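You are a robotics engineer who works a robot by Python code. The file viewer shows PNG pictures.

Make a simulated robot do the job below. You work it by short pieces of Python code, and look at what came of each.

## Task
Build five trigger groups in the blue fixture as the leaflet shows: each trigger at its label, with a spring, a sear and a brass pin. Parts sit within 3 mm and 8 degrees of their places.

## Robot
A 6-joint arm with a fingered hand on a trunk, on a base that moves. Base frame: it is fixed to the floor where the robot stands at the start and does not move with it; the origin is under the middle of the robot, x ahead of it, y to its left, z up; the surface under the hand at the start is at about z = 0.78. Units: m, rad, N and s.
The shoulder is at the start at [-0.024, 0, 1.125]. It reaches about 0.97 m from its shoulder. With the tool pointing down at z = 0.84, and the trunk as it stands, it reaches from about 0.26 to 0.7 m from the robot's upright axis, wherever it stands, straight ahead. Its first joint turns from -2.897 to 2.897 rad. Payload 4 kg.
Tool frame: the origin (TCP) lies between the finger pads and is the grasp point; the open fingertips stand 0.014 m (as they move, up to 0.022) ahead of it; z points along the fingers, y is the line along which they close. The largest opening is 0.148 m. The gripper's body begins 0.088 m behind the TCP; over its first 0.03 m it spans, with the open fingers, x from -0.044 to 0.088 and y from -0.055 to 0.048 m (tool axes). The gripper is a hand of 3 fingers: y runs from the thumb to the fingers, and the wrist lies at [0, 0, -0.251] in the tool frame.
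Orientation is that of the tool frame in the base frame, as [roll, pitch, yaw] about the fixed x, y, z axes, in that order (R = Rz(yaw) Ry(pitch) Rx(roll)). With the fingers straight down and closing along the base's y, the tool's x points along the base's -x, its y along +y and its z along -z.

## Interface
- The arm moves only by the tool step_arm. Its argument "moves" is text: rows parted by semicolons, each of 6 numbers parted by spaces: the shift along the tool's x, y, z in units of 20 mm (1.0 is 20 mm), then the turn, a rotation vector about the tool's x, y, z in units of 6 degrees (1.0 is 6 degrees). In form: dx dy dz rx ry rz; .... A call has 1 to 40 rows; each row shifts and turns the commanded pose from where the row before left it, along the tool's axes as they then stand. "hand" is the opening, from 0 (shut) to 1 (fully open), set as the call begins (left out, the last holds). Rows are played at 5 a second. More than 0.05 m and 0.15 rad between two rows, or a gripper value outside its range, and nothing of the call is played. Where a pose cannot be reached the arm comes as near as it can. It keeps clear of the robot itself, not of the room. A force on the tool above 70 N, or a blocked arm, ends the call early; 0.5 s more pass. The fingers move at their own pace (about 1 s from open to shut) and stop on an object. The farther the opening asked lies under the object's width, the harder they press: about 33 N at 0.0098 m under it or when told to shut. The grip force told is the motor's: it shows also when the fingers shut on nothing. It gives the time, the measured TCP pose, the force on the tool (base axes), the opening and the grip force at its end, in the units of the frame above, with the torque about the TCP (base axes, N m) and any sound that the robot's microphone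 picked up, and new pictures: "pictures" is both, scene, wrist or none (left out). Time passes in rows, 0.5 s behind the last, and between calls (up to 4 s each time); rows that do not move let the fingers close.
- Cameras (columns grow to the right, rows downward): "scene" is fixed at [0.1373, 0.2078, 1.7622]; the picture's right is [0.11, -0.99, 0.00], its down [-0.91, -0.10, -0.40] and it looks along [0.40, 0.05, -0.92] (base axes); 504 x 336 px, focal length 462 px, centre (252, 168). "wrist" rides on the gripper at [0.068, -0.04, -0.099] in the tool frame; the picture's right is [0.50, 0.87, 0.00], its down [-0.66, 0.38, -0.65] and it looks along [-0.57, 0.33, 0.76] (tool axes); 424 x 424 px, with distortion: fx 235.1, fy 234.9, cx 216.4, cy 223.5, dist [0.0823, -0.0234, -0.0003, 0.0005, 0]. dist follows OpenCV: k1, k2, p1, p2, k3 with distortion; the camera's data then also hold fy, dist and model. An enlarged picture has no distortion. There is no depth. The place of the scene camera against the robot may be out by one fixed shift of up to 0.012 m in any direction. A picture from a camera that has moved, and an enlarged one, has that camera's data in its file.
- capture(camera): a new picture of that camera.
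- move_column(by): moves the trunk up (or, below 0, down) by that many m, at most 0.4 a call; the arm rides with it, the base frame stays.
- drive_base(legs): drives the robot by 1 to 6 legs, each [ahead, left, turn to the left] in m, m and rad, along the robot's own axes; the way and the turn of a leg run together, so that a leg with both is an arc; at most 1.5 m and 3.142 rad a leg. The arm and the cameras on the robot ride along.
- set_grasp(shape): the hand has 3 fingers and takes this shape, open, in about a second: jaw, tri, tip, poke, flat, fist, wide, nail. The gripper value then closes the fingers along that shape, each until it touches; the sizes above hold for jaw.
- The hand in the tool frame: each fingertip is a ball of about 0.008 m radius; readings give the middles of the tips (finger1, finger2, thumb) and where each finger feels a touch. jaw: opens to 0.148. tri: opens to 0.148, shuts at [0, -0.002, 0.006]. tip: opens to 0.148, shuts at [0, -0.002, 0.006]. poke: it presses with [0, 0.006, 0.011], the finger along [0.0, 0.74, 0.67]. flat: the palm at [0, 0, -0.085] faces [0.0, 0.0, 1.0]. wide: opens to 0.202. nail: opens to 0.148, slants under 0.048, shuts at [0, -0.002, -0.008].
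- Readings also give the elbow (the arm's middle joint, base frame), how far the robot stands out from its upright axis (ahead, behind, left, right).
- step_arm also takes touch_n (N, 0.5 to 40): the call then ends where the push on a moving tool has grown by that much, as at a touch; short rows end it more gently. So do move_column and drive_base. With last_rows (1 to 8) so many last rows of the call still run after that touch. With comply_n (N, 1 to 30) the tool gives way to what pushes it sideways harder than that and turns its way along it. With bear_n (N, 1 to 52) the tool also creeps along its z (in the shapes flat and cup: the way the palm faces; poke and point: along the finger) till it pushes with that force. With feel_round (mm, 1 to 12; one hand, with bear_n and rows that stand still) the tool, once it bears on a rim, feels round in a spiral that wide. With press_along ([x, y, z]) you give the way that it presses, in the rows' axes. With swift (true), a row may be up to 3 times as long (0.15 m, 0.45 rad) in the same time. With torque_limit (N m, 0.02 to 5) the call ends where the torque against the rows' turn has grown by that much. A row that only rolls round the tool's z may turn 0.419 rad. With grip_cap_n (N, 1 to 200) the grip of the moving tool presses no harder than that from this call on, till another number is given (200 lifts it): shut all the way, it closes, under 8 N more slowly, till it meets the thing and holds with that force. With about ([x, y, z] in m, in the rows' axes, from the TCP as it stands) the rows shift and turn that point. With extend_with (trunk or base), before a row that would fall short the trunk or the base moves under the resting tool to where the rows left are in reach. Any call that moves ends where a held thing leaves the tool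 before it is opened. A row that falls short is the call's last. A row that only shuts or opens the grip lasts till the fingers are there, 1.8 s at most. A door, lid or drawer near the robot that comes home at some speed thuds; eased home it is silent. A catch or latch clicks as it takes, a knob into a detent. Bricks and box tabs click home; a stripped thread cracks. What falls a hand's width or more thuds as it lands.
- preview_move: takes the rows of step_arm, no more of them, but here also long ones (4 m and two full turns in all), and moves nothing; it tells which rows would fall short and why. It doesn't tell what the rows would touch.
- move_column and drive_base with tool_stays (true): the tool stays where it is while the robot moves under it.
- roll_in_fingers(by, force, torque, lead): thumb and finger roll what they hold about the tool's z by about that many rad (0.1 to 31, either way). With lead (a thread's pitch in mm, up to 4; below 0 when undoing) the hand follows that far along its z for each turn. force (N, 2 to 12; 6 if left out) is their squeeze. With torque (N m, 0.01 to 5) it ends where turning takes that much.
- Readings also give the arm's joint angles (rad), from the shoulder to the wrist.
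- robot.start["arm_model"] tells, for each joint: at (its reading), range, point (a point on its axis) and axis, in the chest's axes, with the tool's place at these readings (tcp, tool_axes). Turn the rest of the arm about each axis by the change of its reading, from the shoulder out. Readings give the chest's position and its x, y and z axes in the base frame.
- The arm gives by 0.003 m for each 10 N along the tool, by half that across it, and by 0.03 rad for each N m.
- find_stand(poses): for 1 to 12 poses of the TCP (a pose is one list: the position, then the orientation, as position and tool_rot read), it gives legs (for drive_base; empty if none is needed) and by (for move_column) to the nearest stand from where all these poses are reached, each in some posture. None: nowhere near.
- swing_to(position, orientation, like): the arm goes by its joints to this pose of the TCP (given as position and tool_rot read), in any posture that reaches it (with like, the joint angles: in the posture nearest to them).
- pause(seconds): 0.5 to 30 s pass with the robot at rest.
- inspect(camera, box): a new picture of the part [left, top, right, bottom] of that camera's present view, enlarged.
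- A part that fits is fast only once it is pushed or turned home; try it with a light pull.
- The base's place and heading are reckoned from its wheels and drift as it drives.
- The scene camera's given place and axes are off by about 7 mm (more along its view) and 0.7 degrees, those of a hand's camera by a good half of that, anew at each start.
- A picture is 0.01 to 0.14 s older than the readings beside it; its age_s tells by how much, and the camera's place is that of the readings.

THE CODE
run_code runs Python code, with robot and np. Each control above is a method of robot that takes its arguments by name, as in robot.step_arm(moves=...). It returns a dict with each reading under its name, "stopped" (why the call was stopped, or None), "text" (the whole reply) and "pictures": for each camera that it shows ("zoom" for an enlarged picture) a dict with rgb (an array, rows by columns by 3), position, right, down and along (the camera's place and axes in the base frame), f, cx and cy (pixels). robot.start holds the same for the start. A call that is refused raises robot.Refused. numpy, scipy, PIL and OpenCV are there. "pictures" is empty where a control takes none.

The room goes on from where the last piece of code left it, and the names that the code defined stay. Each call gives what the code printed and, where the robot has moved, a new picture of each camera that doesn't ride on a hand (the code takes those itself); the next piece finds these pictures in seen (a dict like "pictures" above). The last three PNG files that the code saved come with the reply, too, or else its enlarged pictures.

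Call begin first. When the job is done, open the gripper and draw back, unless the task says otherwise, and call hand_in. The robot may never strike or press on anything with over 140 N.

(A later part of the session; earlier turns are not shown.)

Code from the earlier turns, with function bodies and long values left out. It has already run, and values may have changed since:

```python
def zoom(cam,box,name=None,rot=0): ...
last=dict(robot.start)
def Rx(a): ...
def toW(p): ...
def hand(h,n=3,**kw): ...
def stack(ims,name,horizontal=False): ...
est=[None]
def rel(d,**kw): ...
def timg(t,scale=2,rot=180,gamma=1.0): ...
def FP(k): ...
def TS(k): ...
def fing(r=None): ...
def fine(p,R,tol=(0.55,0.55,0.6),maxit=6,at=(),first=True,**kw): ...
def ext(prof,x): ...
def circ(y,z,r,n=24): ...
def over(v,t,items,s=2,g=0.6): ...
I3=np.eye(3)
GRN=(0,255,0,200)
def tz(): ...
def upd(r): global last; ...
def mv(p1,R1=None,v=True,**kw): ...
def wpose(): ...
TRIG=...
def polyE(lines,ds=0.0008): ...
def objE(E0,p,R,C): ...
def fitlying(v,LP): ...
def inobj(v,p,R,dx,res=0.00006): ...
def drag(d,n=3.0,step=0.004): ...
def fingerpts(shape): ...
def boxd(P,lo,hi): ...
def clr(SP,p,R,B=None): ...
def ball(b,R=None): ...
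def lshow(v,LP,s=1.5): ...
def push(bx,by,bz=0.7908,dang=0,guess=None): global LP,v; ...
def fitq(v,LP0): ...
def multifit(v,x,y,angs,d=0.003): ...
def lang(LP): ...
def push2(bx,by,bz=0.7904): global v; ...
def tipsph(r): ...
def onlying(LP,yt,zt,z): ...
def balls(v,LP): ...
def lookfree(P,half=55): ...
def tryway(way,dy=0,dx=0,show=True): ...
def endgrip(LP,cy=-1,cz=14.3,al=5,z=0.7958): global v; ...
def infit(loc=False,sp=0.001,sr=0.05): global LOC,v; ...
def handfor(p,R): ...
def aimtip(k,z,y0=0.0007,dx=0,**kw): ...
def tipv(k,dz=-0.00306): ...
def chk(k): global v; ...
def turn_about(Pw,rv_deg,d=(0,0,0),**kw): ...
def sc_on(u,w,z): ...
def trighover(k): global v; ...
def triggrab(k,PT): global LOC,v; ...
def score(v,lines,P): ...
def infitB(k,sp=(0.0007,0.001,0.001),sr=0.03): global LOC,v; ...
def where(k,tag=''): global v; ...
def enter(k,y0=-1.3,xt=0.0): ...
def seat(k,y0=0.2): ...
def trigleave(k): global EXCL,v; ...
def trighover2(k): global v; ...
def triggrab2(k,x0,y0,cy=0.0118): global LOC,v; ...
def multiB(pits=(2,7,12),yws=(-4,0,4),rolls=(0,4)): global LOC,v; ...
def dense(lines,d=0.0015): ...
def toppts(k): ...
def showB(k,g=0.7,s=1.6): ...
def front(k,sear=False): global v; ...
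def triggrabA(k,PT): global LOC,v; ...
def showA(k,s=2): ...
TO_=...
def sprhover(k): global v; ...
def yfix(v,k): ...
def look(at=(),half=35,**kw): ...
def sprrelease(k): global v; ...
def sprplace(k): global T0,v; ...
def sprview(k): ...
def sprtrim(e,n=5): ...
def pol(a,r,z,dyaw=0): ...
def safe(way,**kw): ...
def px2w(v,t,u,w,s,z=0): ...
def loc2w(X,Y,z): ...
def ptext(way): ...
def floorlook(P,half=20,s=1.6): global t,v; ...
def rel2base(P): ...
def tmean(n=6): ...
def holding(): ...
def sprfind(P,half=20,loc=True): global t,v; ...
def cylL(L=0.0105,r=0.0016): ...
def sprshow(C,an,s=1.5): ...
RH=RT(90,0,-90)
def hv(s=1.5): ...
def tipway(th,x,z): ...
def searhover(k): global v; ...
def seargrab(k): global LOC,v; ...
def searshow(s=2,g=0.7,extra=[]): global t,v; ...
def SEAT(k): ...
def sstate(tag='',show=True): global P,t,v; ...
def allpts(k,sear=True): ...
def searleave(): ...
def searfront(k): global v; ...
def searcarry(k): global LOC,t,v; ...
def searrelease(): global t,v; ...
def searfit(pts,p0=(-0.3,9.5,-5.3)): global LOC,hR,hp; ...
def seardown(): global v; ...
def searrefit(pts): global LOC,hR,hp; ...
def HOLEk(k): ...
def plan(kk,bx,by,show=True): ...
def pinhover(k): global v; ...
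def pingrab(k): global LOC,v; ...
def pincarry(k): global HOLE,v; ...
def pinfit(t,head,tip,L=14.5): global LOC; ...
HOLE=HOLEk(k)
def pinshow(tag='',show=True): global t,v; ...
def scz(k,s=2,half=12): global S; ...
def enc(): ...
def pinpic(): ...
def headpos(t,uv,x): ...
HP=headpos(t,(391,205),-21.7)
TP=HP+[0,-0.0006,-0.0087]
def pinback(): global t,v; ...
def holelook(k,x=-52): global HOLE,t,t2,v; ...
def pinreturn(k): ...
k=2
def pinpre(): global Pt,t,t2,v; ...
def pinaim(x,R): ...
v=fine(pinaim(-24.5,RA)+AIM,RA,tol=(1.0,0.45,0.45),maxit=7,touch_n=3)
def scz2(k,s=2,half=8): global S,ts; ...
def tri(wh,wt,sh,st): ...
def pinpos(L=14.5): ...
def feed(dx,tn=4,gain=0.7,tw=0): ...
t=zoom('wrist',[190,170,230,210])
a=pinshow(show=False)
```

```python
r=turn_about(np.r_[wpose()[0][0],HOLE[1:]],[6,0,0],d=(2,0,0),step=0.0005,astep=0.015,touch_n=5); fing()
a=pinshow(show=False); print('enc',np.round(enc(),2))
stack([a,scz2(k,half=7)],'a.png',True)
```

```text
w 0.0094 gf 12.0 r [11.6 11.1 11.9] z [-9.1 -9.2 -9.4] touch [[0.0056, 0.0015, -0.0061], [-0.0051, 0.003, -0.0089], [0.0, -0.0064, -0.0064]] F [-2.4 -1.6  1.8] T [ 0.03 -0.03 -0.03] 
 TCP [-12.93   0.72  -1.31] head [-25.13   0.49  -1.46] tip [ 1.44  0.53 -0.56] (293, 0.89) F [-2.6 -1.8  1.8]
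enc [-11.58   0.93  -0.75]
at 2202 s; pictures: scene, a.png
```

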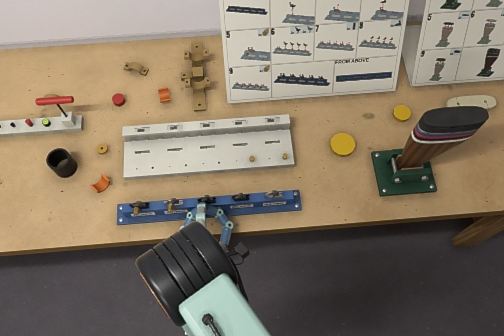

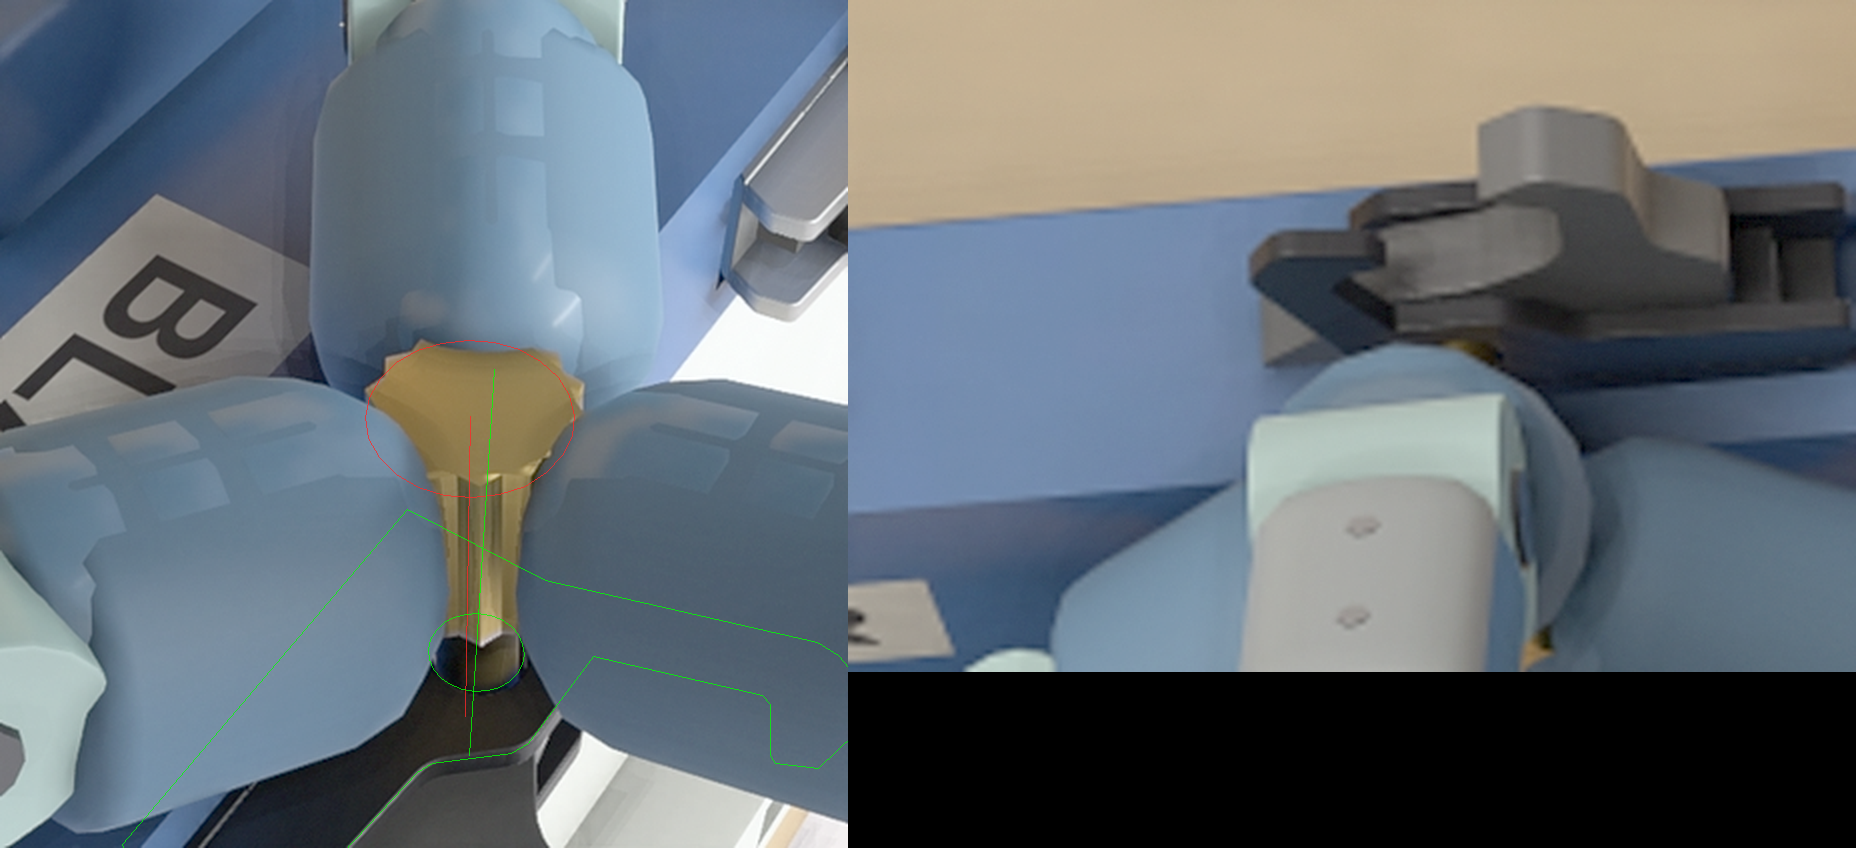

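```python
r=turn_about(np.r_[wpose()[0][0],HOLE[1:]],[6,0,0],d=(2,-0.5,0.5),step=0.0005,astep=0.015,touch_n=5); upd(robot.pause(seconds=0.5)); fing()
print('enc',np.round(enc(),2))
def pinpic():
    t=zoom('wrist',[170,180,260,270]); stack([timg(t,2,gamma=0.6),scz2(k,half=7)],'a.png',True)
pinpic()
```

```text
w 0.0087 gf 11.9 r [11.6 11.1 11.2] z [-9.1 -9.2 -8.6] touch [[0.0064, 0.0024, -0.0079], [-0.0049, 0.0032, -0.0065], [-0.0009, -0.0068, -0.008]] F [-4.   0.1 -1.6] T [-0.01  0.02 -0.01] 
enc [-11.05   0.52  -0.35]
at 2205 s; pictures: scene, a.png
```

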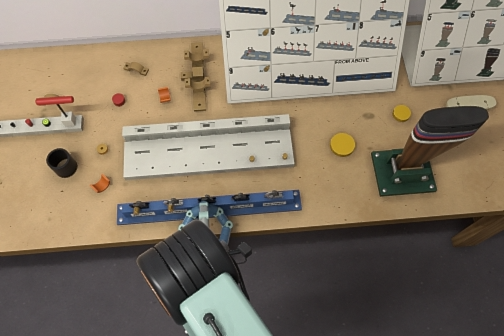

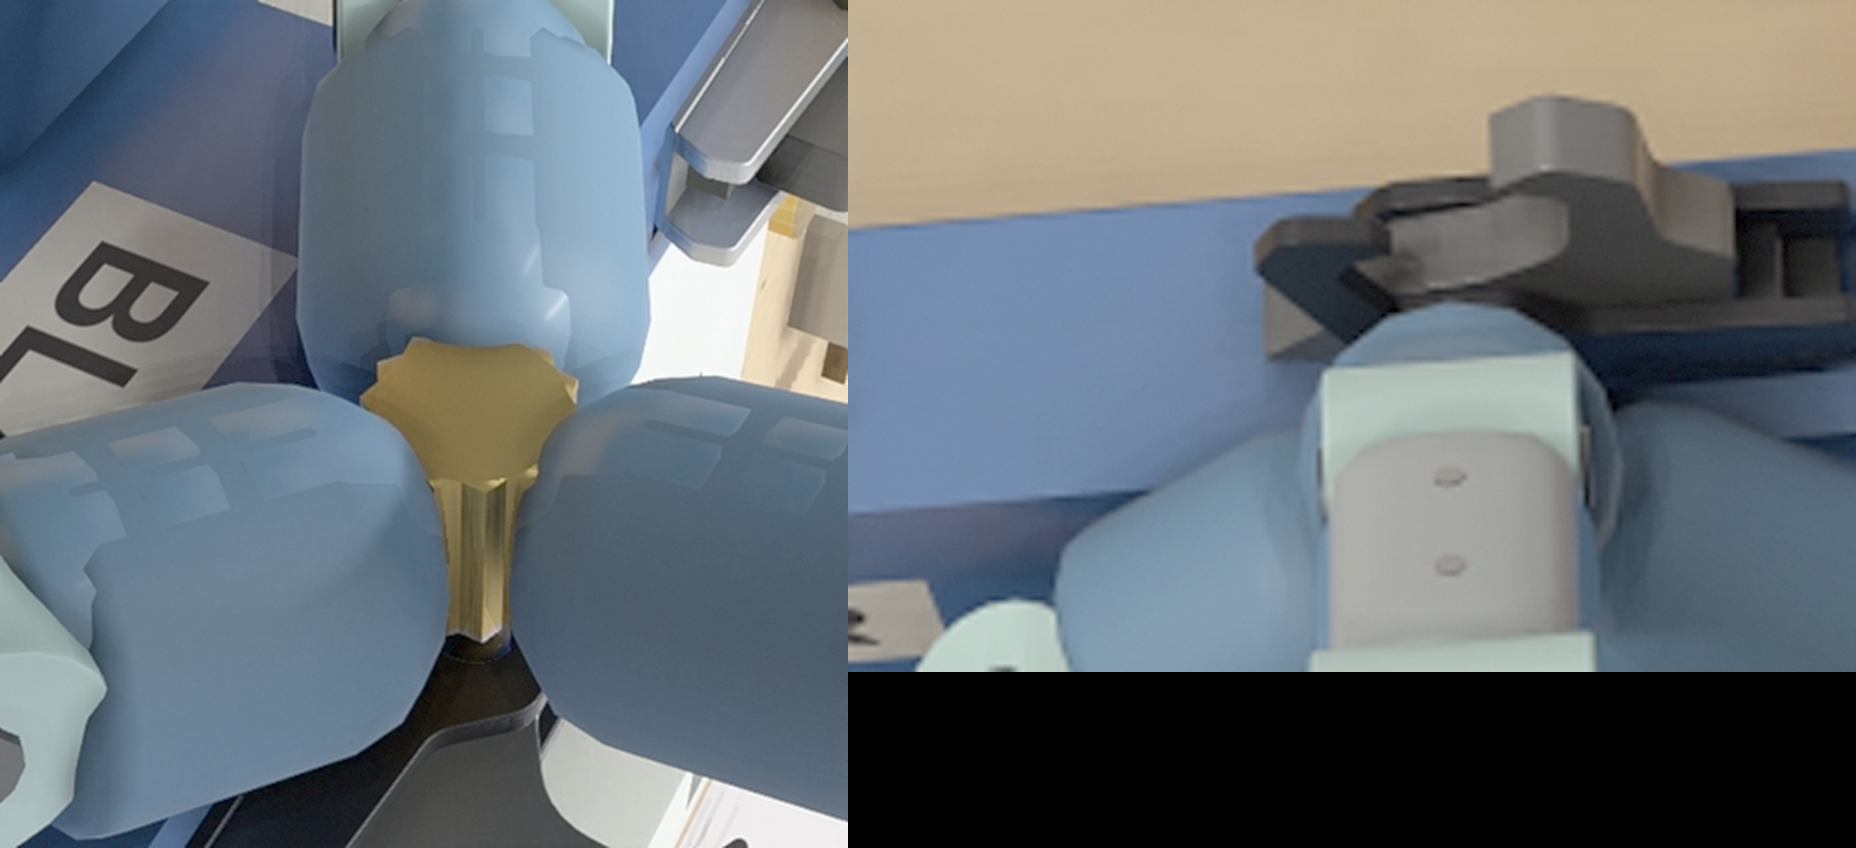

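```python
r=turn_about(np.r_[wpose()[0][0],HOLE[1:]],[7,0,0],d=(1.5,0,0),step=0.0005,astep=0.015,touch_n=5); upd(robot.pause(seconds=0.5)); fing()
print('enc',np.round(enc(),2))
pinpic()
```

```text
w 0.0092 gf 12.5 r [12.6 11.5 11.2] z [-8.7 -8.3 -8.6] touch [[0.0052, 0.0021, -0.007], [-0.0047, 0.0033, -0.0069], [-0.0001, -0.006, -0.0064]] F [-6.   0.6  0.8] T [ 0.    0.02 -0.04] 
enc [-9.58  0.21  1.25]
at 2207 s; pictures: scene, a.png
```

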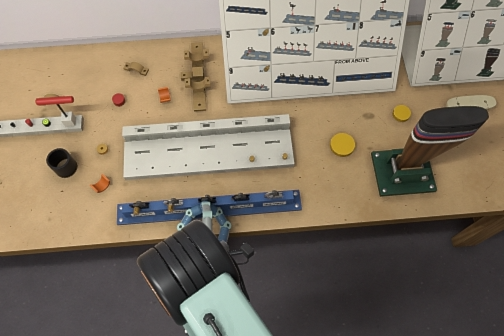

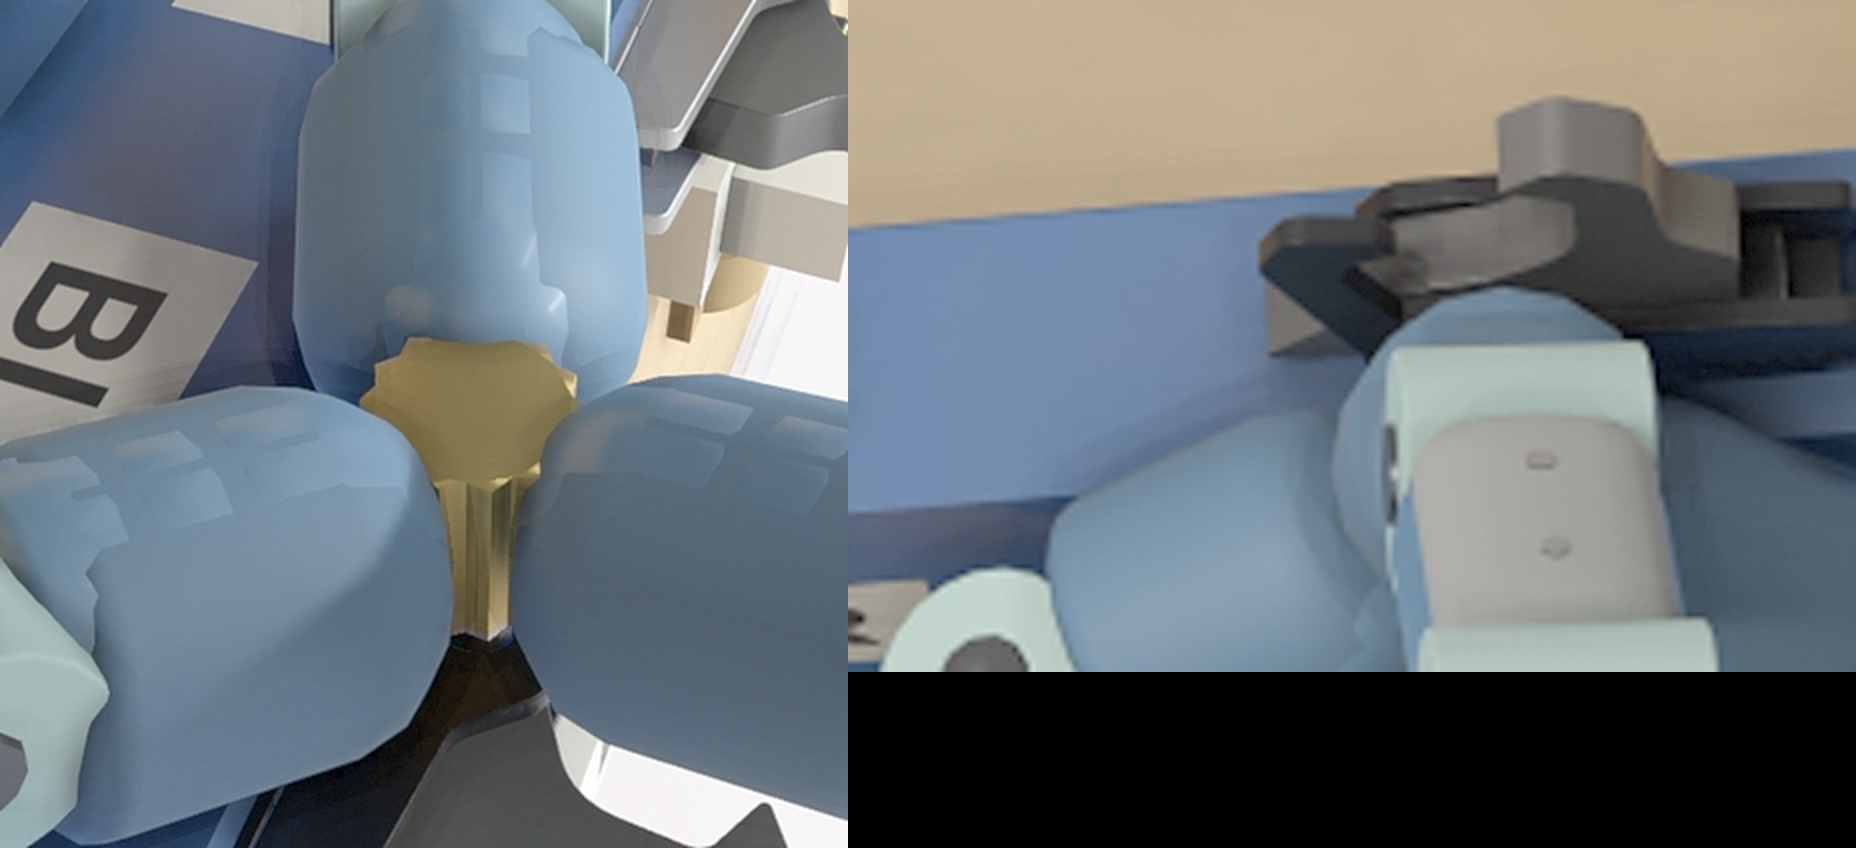

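```python
def pinlet(back):
    global v,t
    r=rel([-back,0,-0.3],step=0.0005,v=False); upd(robot.pause(seconds=0.5)); fing(); print('enc',np.round(enc(),2))
    hand(0.10,n=4); fing()
    r=rel([-20,0,0.5],step=0.002,touch_n=3,v=False); fing()
    if r['stopped']: raise RuntimeError('touch on the way back')
    est[0]=None
    mv(HOLE+[-0.048,0,0.001],RH,v=False,astep=0.05)
    v=look(at=[FP(k)+[-0.008,0.002,0.012]],half=45); t=v['tiles'][-1]
    stack([over(v,t,[([TRIG[0]],FP(k)+TO_[k],I3,GRN)],s=2,g=0.6),scz2(k,half=10)],'a.png',True)
pinlet(2.8)
```

```text
w 0.0089 gf 11.7 r [11.5 10.7 11.9] z [-8.9 -8.6 -8.8] touch [[0.0056, 0.0018, -0.0081], [-0.0049, 0.0033, -0.0089], [0.0, -0.0065, -0.006]] F [-1.  -0.3  2.9] T [-0.02 -0.02 -0.02] 
enc [-9.7   0.64 -0.05]
  w 0.0146 gf 0.0 r [14.5 14.9 15.3] z [-8.7 -7.1 -9.6] touch None F [-0.6  0.1  1. ] T [ 0.01  0.02 -0.02] 
  w 0.0146 gf 0.0 r [15.2 14.9 15.3] z [-7.8 -7.1 -9.6] touch None F [-0.7  0.4  0.3] T [0.01 0.03 0.  ] 
look: TCP [467.2  259.64 831.31] corr [-0.6 -0.5  0.5  0.4  1.8 -0.5] edges (342, 0.92)
at 2215 s; pictures: scene, a.png
```

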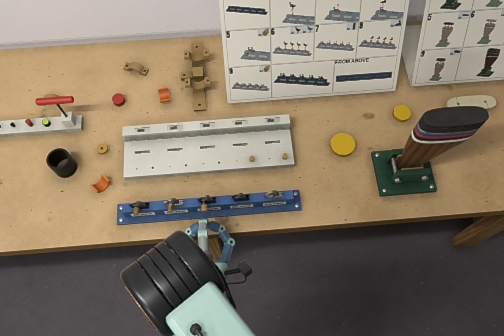

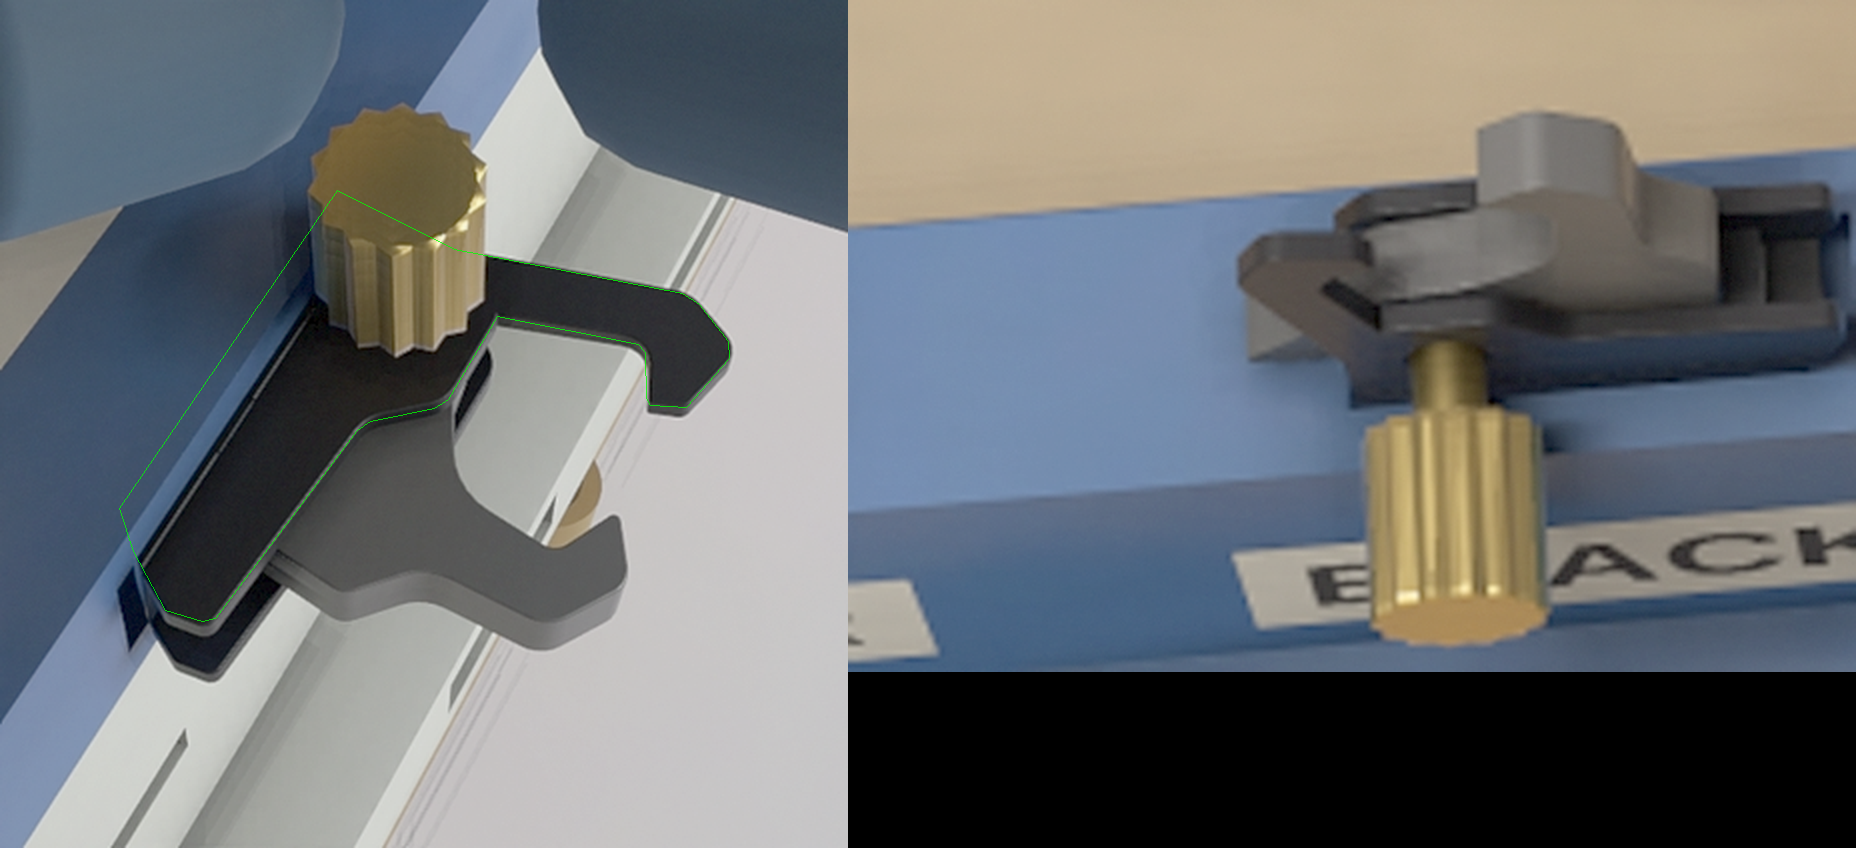

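```python
def pintouch(uv,x):
    global v,HP,TP
    HP=headpos(t,uv,x); print('head',np.round((HP-HOLE)*1000,2))
    hand(0.02,n=4,grip_cap_n=8); f=np.array(last['fingertips'])[2]; print('thumb',f*1000)
    TP=np.r_[HP[0],HP[1]+f[0]*0.5,HP[2]-0.0083]
    r=mv(TP+[-0.008,0,0],RH,v=False,step=0.002,touch_n=3); fing()
    assert not r['stopped']
    v=fine(TP+[-0.0045,0,0],RH,tol=(1.5,0.6,0.6),maxit=4,touch_n=3)
    r=rel([6.5,0,0],step=0.0007,touch_n=2.5,v=False); fing(); print('enc',np.round(enc(),2))
    pinpic()
pintouch((398,179),-23.5)
```

```text
head [-23.5   -0.05  -0.51]
thumb [ 0.  -8.9 -8.1]
  w 0.0027 gf 0.1 r [10.3  8.6  8.9] z [-7.5 -7.9 -8.1] touch None F [-0.2  0.4 -0.7] T [-0.01  0.    0.  ] 
  err [-0.61 -1.14 -0.66] [2.7 5.1 1.7] 275 F [ 0.2 -0.1 -0.2]
  err [1.22 0.04 0.34] [2.8 4.5 1.1] 225 F [-0.3 -0.  -0.2]
t 2223.5 pW [494.6 260.  821.7] F [-1.9 -0.4 -0.6] gf 0.0 stopped in row 10: the force on the tool changed by as much 
  w 0.003 gf 0.0 r [10.3  8.6  8.9] z [-7.5 -7.9 -8.1] touch [None, None, [-0.0003, -0.0092, 0.0004]] F [-1.9 -0.4 -0.6] T [-0.02  0.01  0.  ] stopped in row 10: the force on the tool changed by as much as was asked; the commanded pose now lies on the row's line, as far along as the tool got
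enc [-21.44   1.15  -8.75]
at 2223 s; pictures: scene, a.png
```

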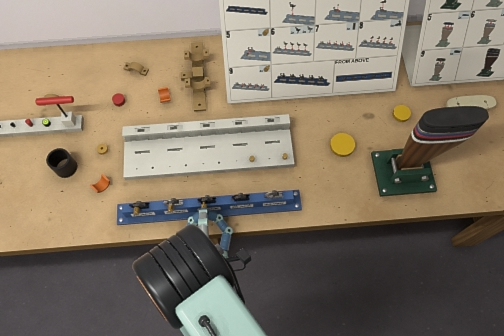

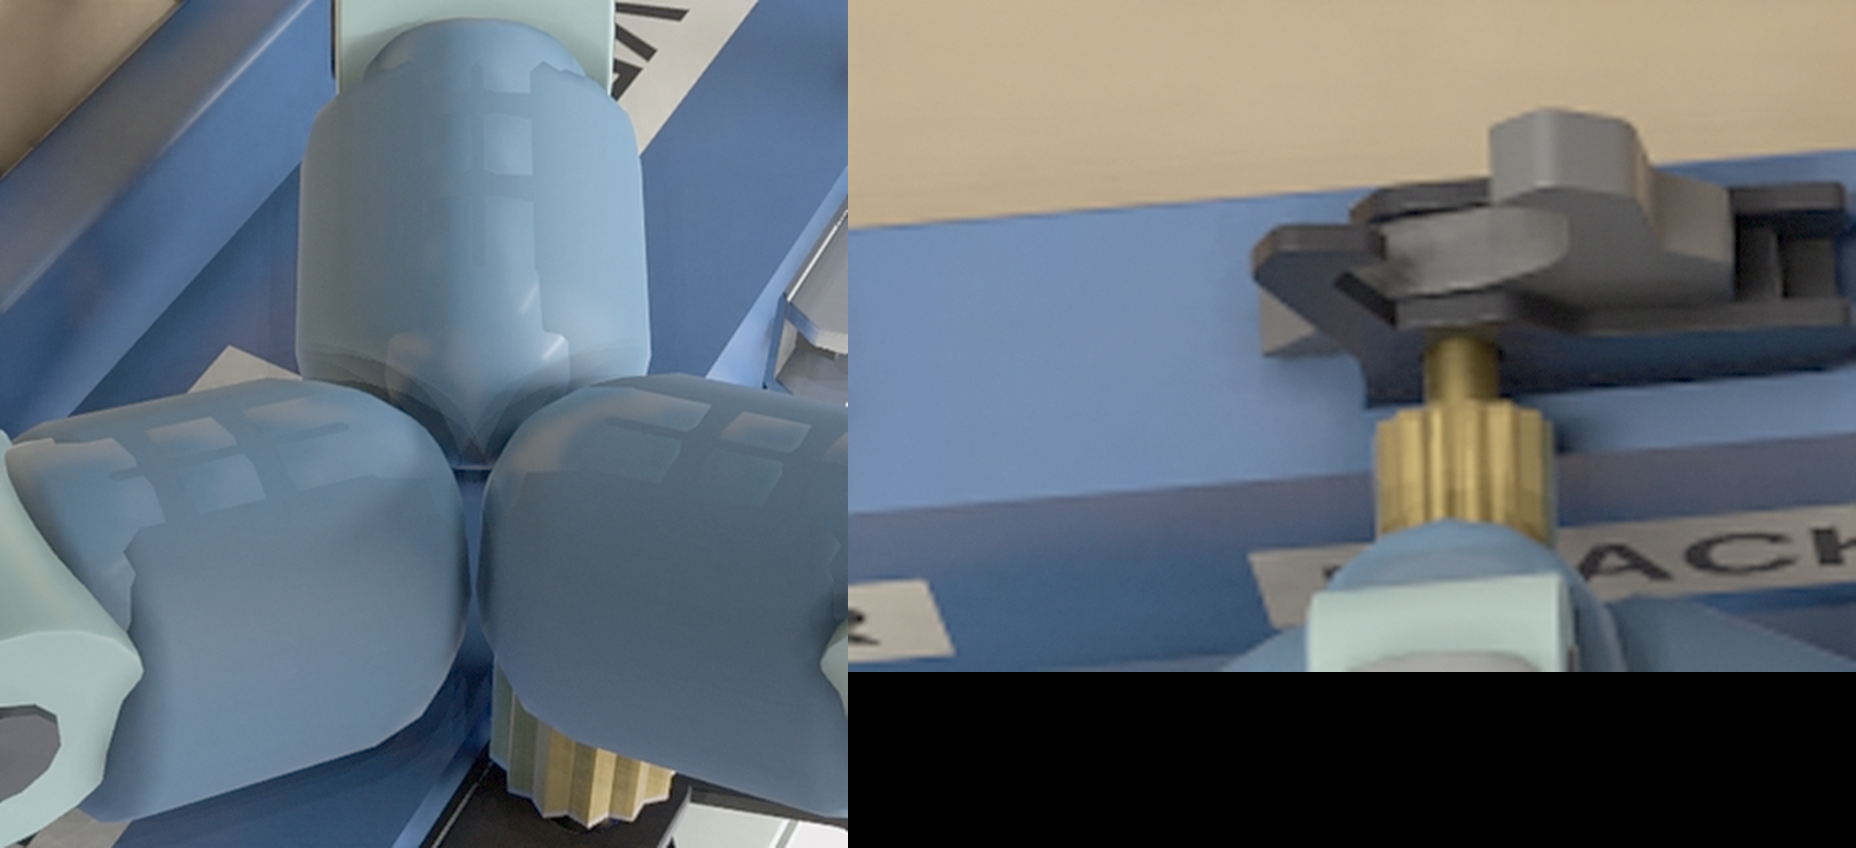

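```python
r=rel([4.5,0,0.3],step=0.0005,touch_n=7,v=False); fing(); print('enc',np.round(enc(),2))
pinpic()
```

```text
t 2226.2 pW [494.5 258.8 821.1] F [-4.5 -0.1  0.8] gf 0.0 stopped in row 10: the force on the tool changed by as much 
  w 0.003 gf 0.0 r [10.3  8.6 10.4] z [-7.5 -7.9 -8. ] touch [None, None, [0.0002, -0.009, -0.0003]] F [-4.5 -0.1  0.8] T [ 0.01 -0.04 -0.01] stopped in row 10: the force on the tool changed by as much as was asked; the commanded pose now lies on the row's line, as far along as the tool got
enc [-21.59  -0.05  -9.35]
at 2226 s; pictures: scene, a.png
```

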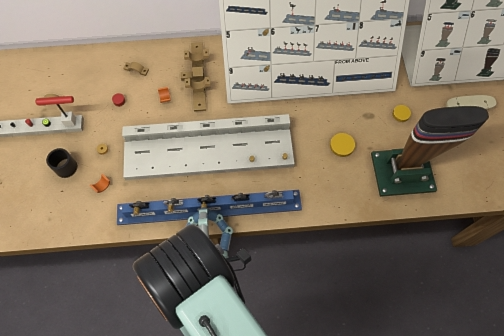

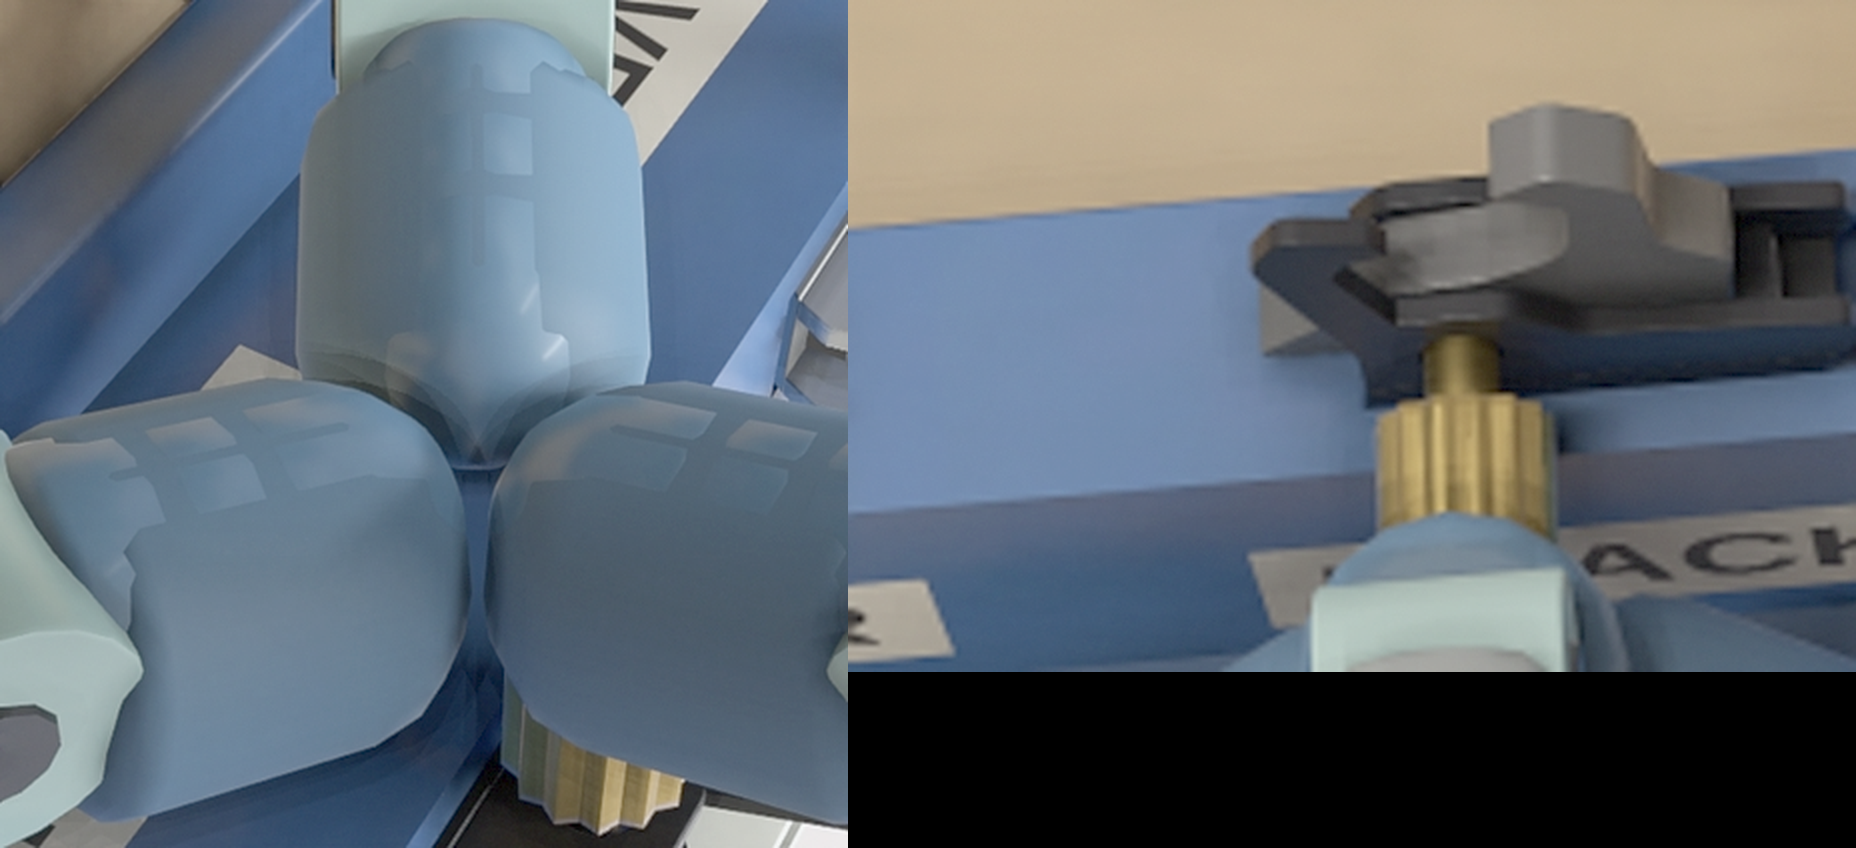

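```python
def st_(tag):
    print(tag,'enc',np.round(enc(),2),'F',np.round(toW(last.get('mean force',last['force'])),1),tz()[2],last['stopped'] and 'STOP')
rel([-0.7,0,0],step=0.0004,v=False,tail=2); st_('ease')
rel([0,0,-1.5],step=0.0004,v=False,tail=2); st_('down')
i1=scz2(k,s=1.2,half=7)
rel([0,1.2,0],step=0.0004,v=False,tail=2); st_('left')
i2=scz2(k,s=1.2,half=7)
rel([2,0,0],step=0.0004,v=False,touch_n=6,tail=2); st_('push')
i3=scz2(k,s=1.2,half=7)
stack([i1,i2,i3],'a.png',True)
```

```text
ease enc [-21.8   -0.11  -9.35] F [-3.6 -0.1 -0.1] [0.9, -8.1, -0.1] None
down enc [-21.85   1.13  -9.95] F [-3.1 -0.4  1.4] [0.0, -9.7, -0.5] None
left enc [-21.69   1.4  -11.15] F [-2.5 -1.1  0. ] [1.2, -7.4, -1.7] None
push enc [-21.24   1.62 -10.75] F [-4.2 -1.4  0.6] [2.5, -8.1, -1.4] None
at 2231 s; pictures: scene, a.png
```

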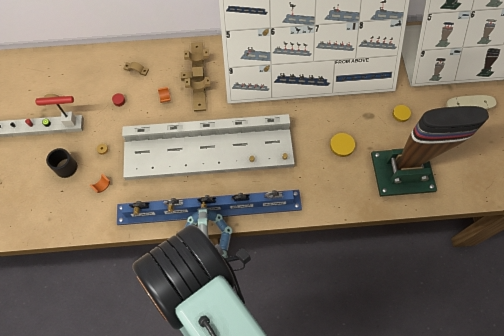

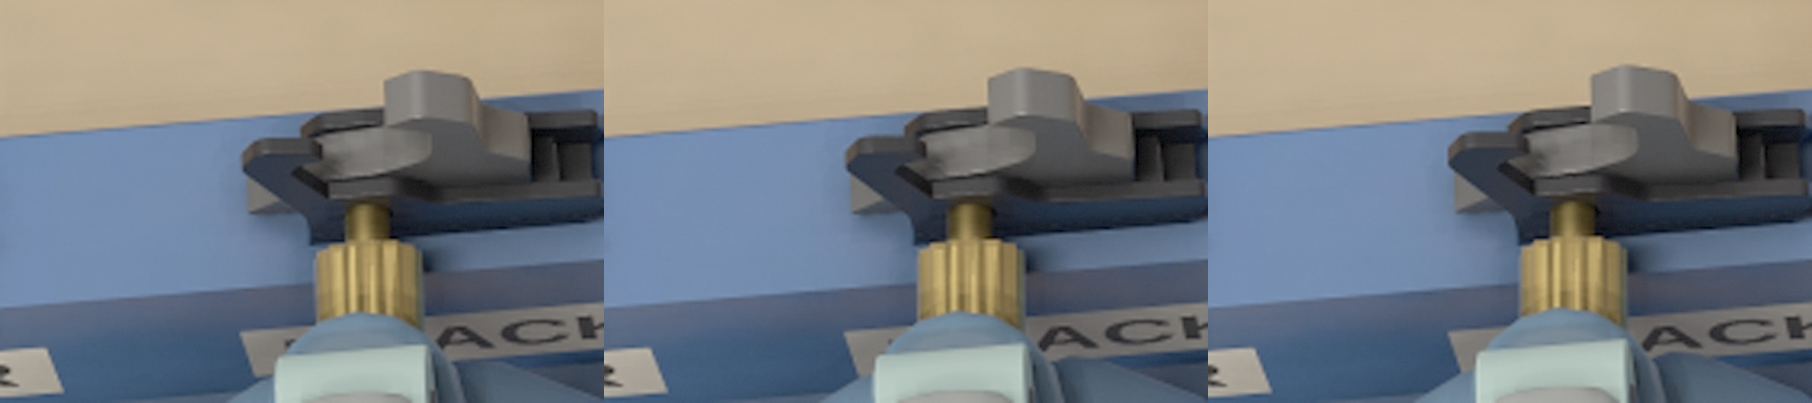

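```python
r=rel([-4,0,0],step=0.0007,v=False); r=rel([-8,0,3],step=0.002,v=False)
est[0]=None; RB=Rx(np.radians(-12))@RH
mv(HOLE+[-0.036,0,0],RH,v=False,step=0.003); hand(0.10,n=2)
safe([(HOLE+[-0.036,0,0],RB)],astep=0.05)
v=fine(HOLE+[-0.029,0.0,-0.0003],RB,tol=(1.5,0.5,0.5),maxit=5,touch_n=2.5)
t=zoom('wrist',[170,170,260,260]); fing()
HC=ext(circ(0,0,5.9),-23.3); 
stack([over(v,t,[([HC,ext(circ(0,0,5.9),-10.3)],HOLE,I3,GRN),([TRIG[0]],FP(k)+TO_[k],I3,GRN)],s=2,g=0.6),scz2(k,half=7)],'a.png',True)
```

```text
every row is in reach
  err [-0.02 -1.26  0.9 ] [ 1.9 -0.9  1.4] 410 F [0.1 0.1 0.3]
  err [ 0.33 -0.29 -0.25] [ 2.1 -1.2  1.6] 410 F [-0.1  0.1 -0.2]
  w 0.0139 gf 0.1 r [15.3 14.8 15.7] z [-7.3 -8.2 -8.6] touch None F [-0.1  0.1 -0.2] T [-0.01 -0.03  0.  ]
at 2240 s; pictures: scene, a.png
```

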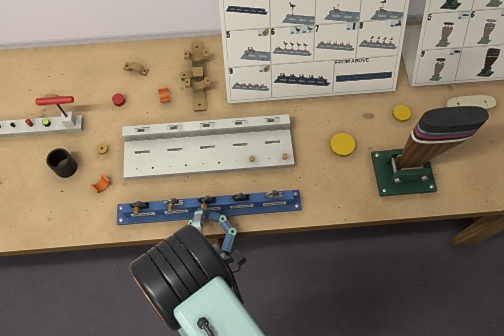

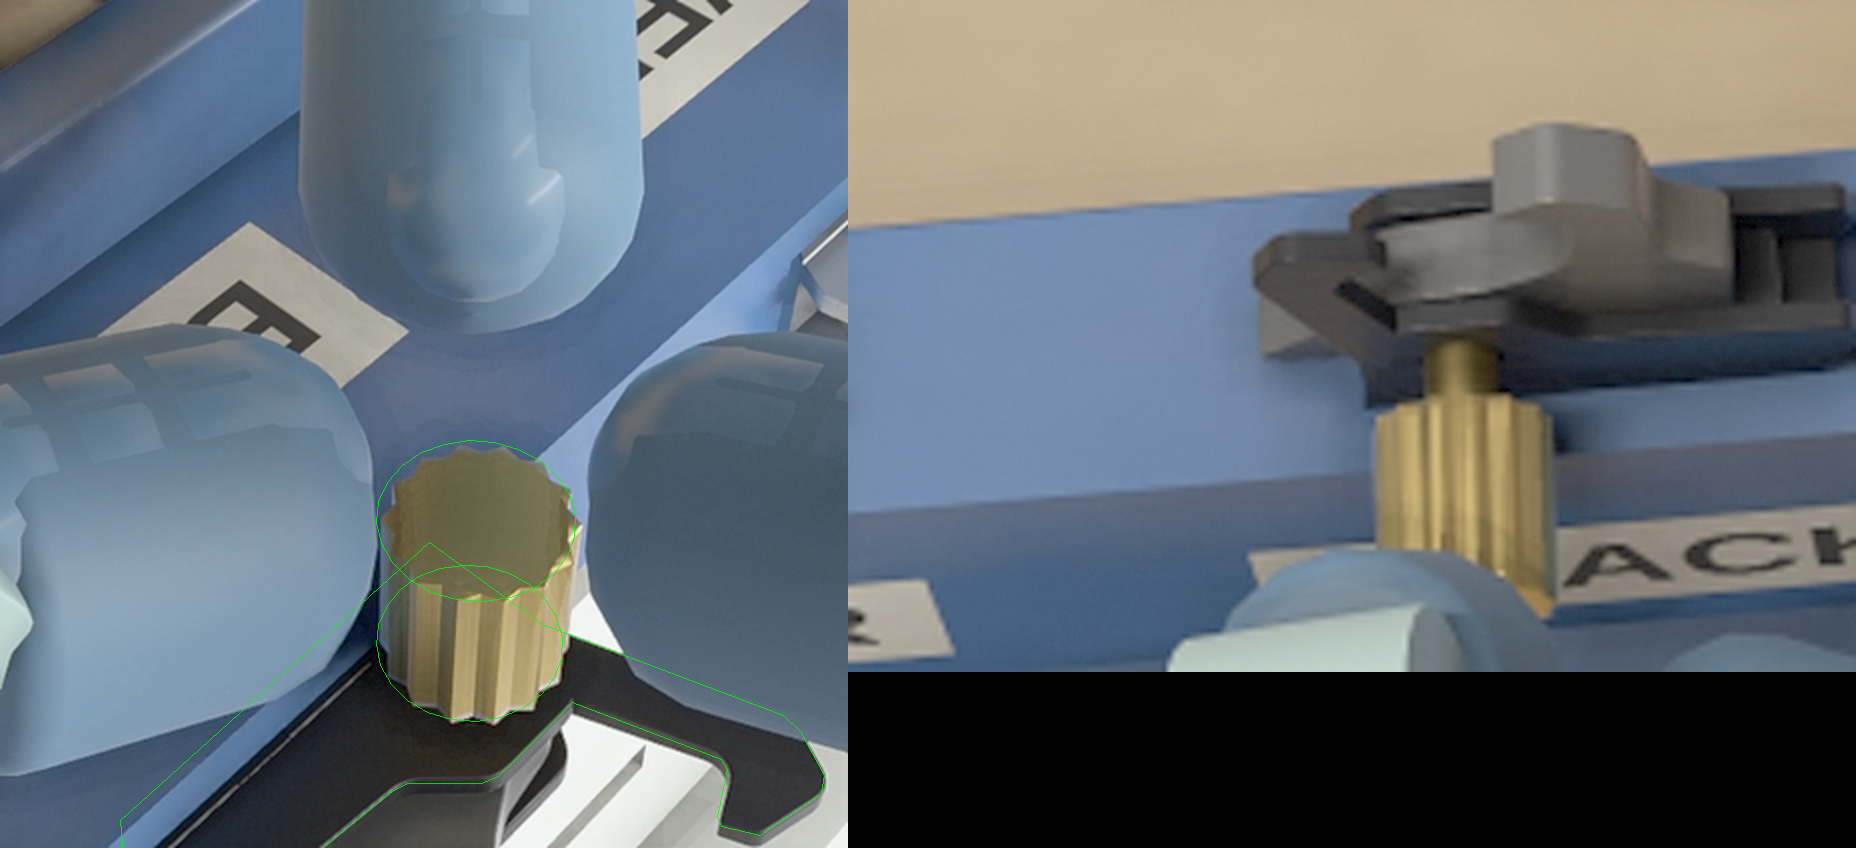

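```python
mv(HOLE+[-0.040,0,0],RB,v=False,step=0.003)
mv(HOLE+[-0.046,0,0.001],RH,v=False,astep=0.05)
def pintouch2(HP_):
    global v,HP,TP
    HP=HP_; hand(0.02,n=4,grip_cap_n=8); f=np.array(last['fingertips'])[2]; print('thumb',f*1000)
    TP=np.r_[HP[0],HP[1]+f[0]*0.5,HP[2]-0.0085]; look(verbose=False)
    r=mv(TP+[-0.008,0,0],RH,v=False,step=0.002,touch_n=3); fing()
    assert not r['stopped']
    v=fine(TP+[-0.0045,0,0],RH,tol=(1.5,0.6,0.6),maxit=4,touch_n=3)
    r=rel([6.5,0,0],step=0.0007,touch_n=2.5,v=False); st_('touch')
pintouch2(HOLE+[-0.0226,0.0001,0])
r=rel([4.5,0,0],step=0.0005,touch_n=7,v=False); st_('push')
pinpic()
```

```text
thumb [ 0.5 -8.3 -7.3]
  w 0.0023 gf 0.2 r [9.4 9.9 8.3] z [-7.8 -8.4 -7.3] touch None F [-1.  -0.4 -0.3] T [-0.02 -0.01 -0.02] 
  err [ 2.28 -0.99  0.25] [-4.9 -1.7  1.9] 246 F [-0. -0.  0.]
  err [-0.34  0.15  0.27] [-4.7 -1.8  2.6] 242 F [-0.2  0.4 -0. ]
t 2251.2 pW [493.3 260.1 822.2] F [-0.3  0.5  0.1] gf 0.1 stopped in row 10: the force on the tool changed by as much 
touch enc [-22.75   1.22  -8.25] F [-0.3  0.5  0.1] [0.0, -10.0, -0.8] STOP
t 2253.9 pW [493.6 259.8 822.2] F [-3.9  0.4  0. ] gf 0.1 stopped in row 10: the force on the tool changed by as much 
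push enc [-22.5    0.96  -8.25] F [-3.9  0.4  0. ] [0.9, -7.5, 0.4] STOP
at 2254 s; pictures: scene, a.png
```

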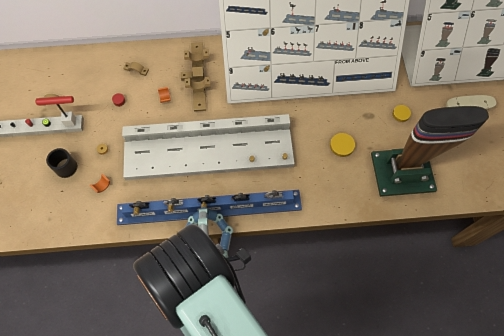

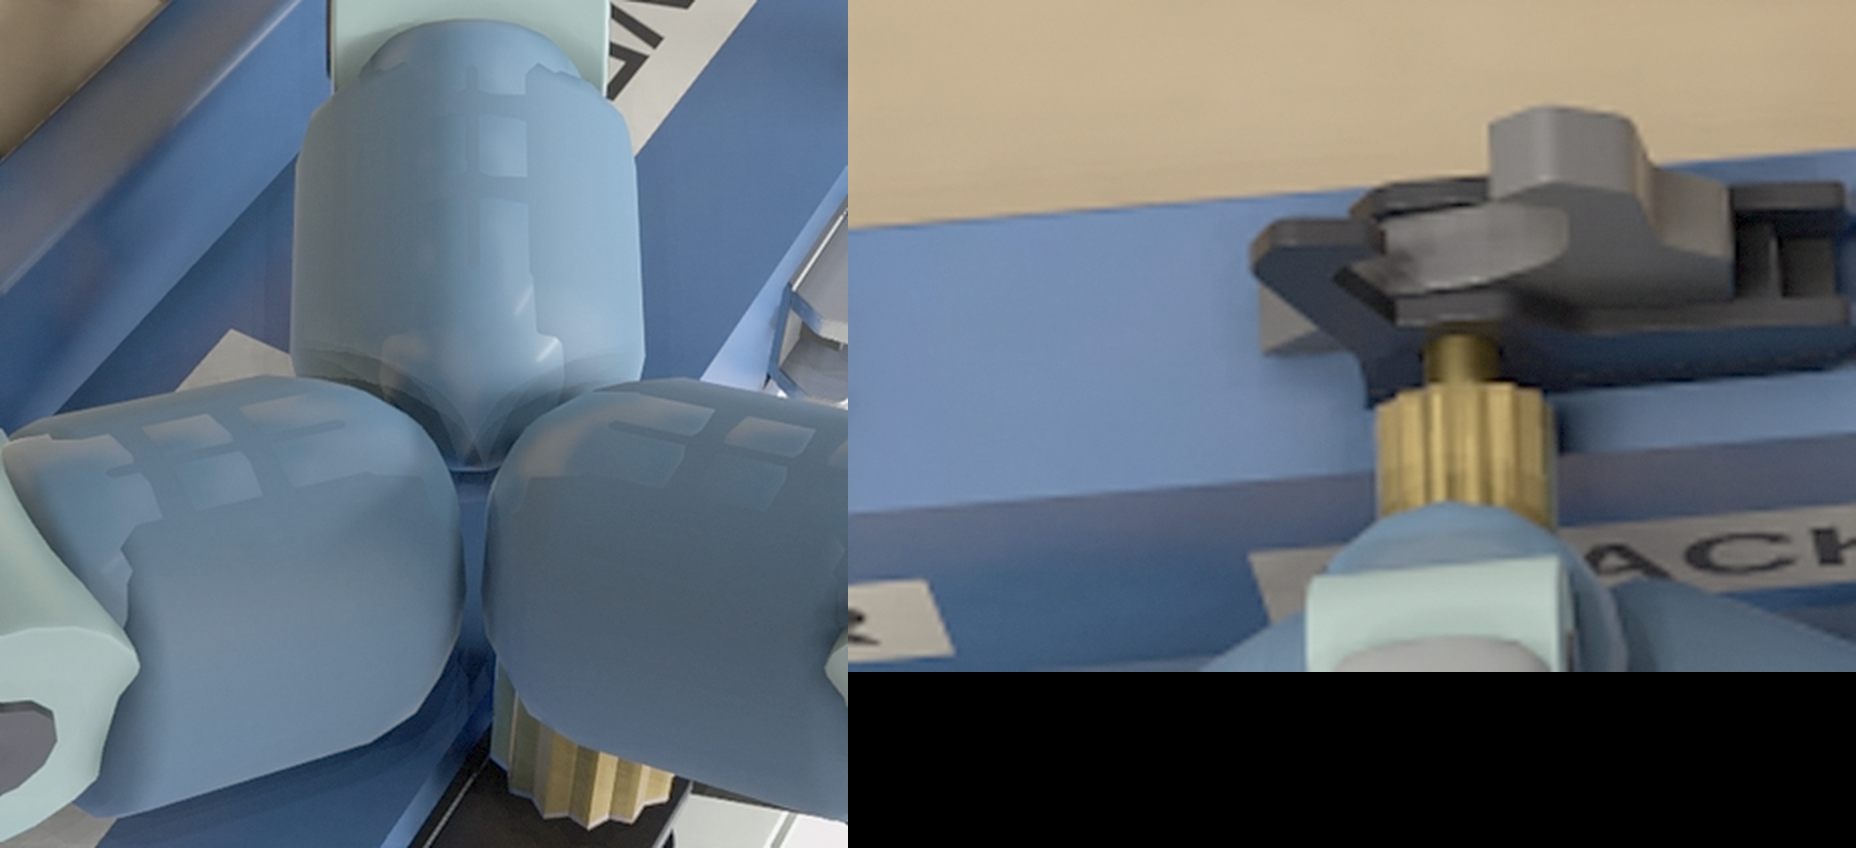

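```python
def pushhome(fmax=12,n=10):
    for i in range(n):
        r=rel([1.0,0,0],step=0.0005,v=False,tail=3); st_(str(i))
        F=toW(last.get('mean force',last['force']))
        if 'snap' in r['text']: return True
        if F[0]<-fmax: break
    return False
ok=pushhome(11); print(ok)
pinpic()
```

```text
0 enc [-22.18   1.5   -8.25] F [-5.  -0.8  0.9] [1.3, -8.3, 0.4] None
1 enc [-22.17   1.09  -8.55] F [-6.1 -0.1  1.4] [-0.2, -8.8, -0.4] None
2 enc [-20.56   1.47  -8.95] F [-6.9 -0.8  1.5] [0.6, -8.5, -0.4] None
** 2259.3 heard: snap
3 enc [-17.44   1.74  -8.25] F [-5.3 -1.   0.7] [0.6, -6.9, 0.1] None
True
at 2259 s; pictures: scene, a.png
```

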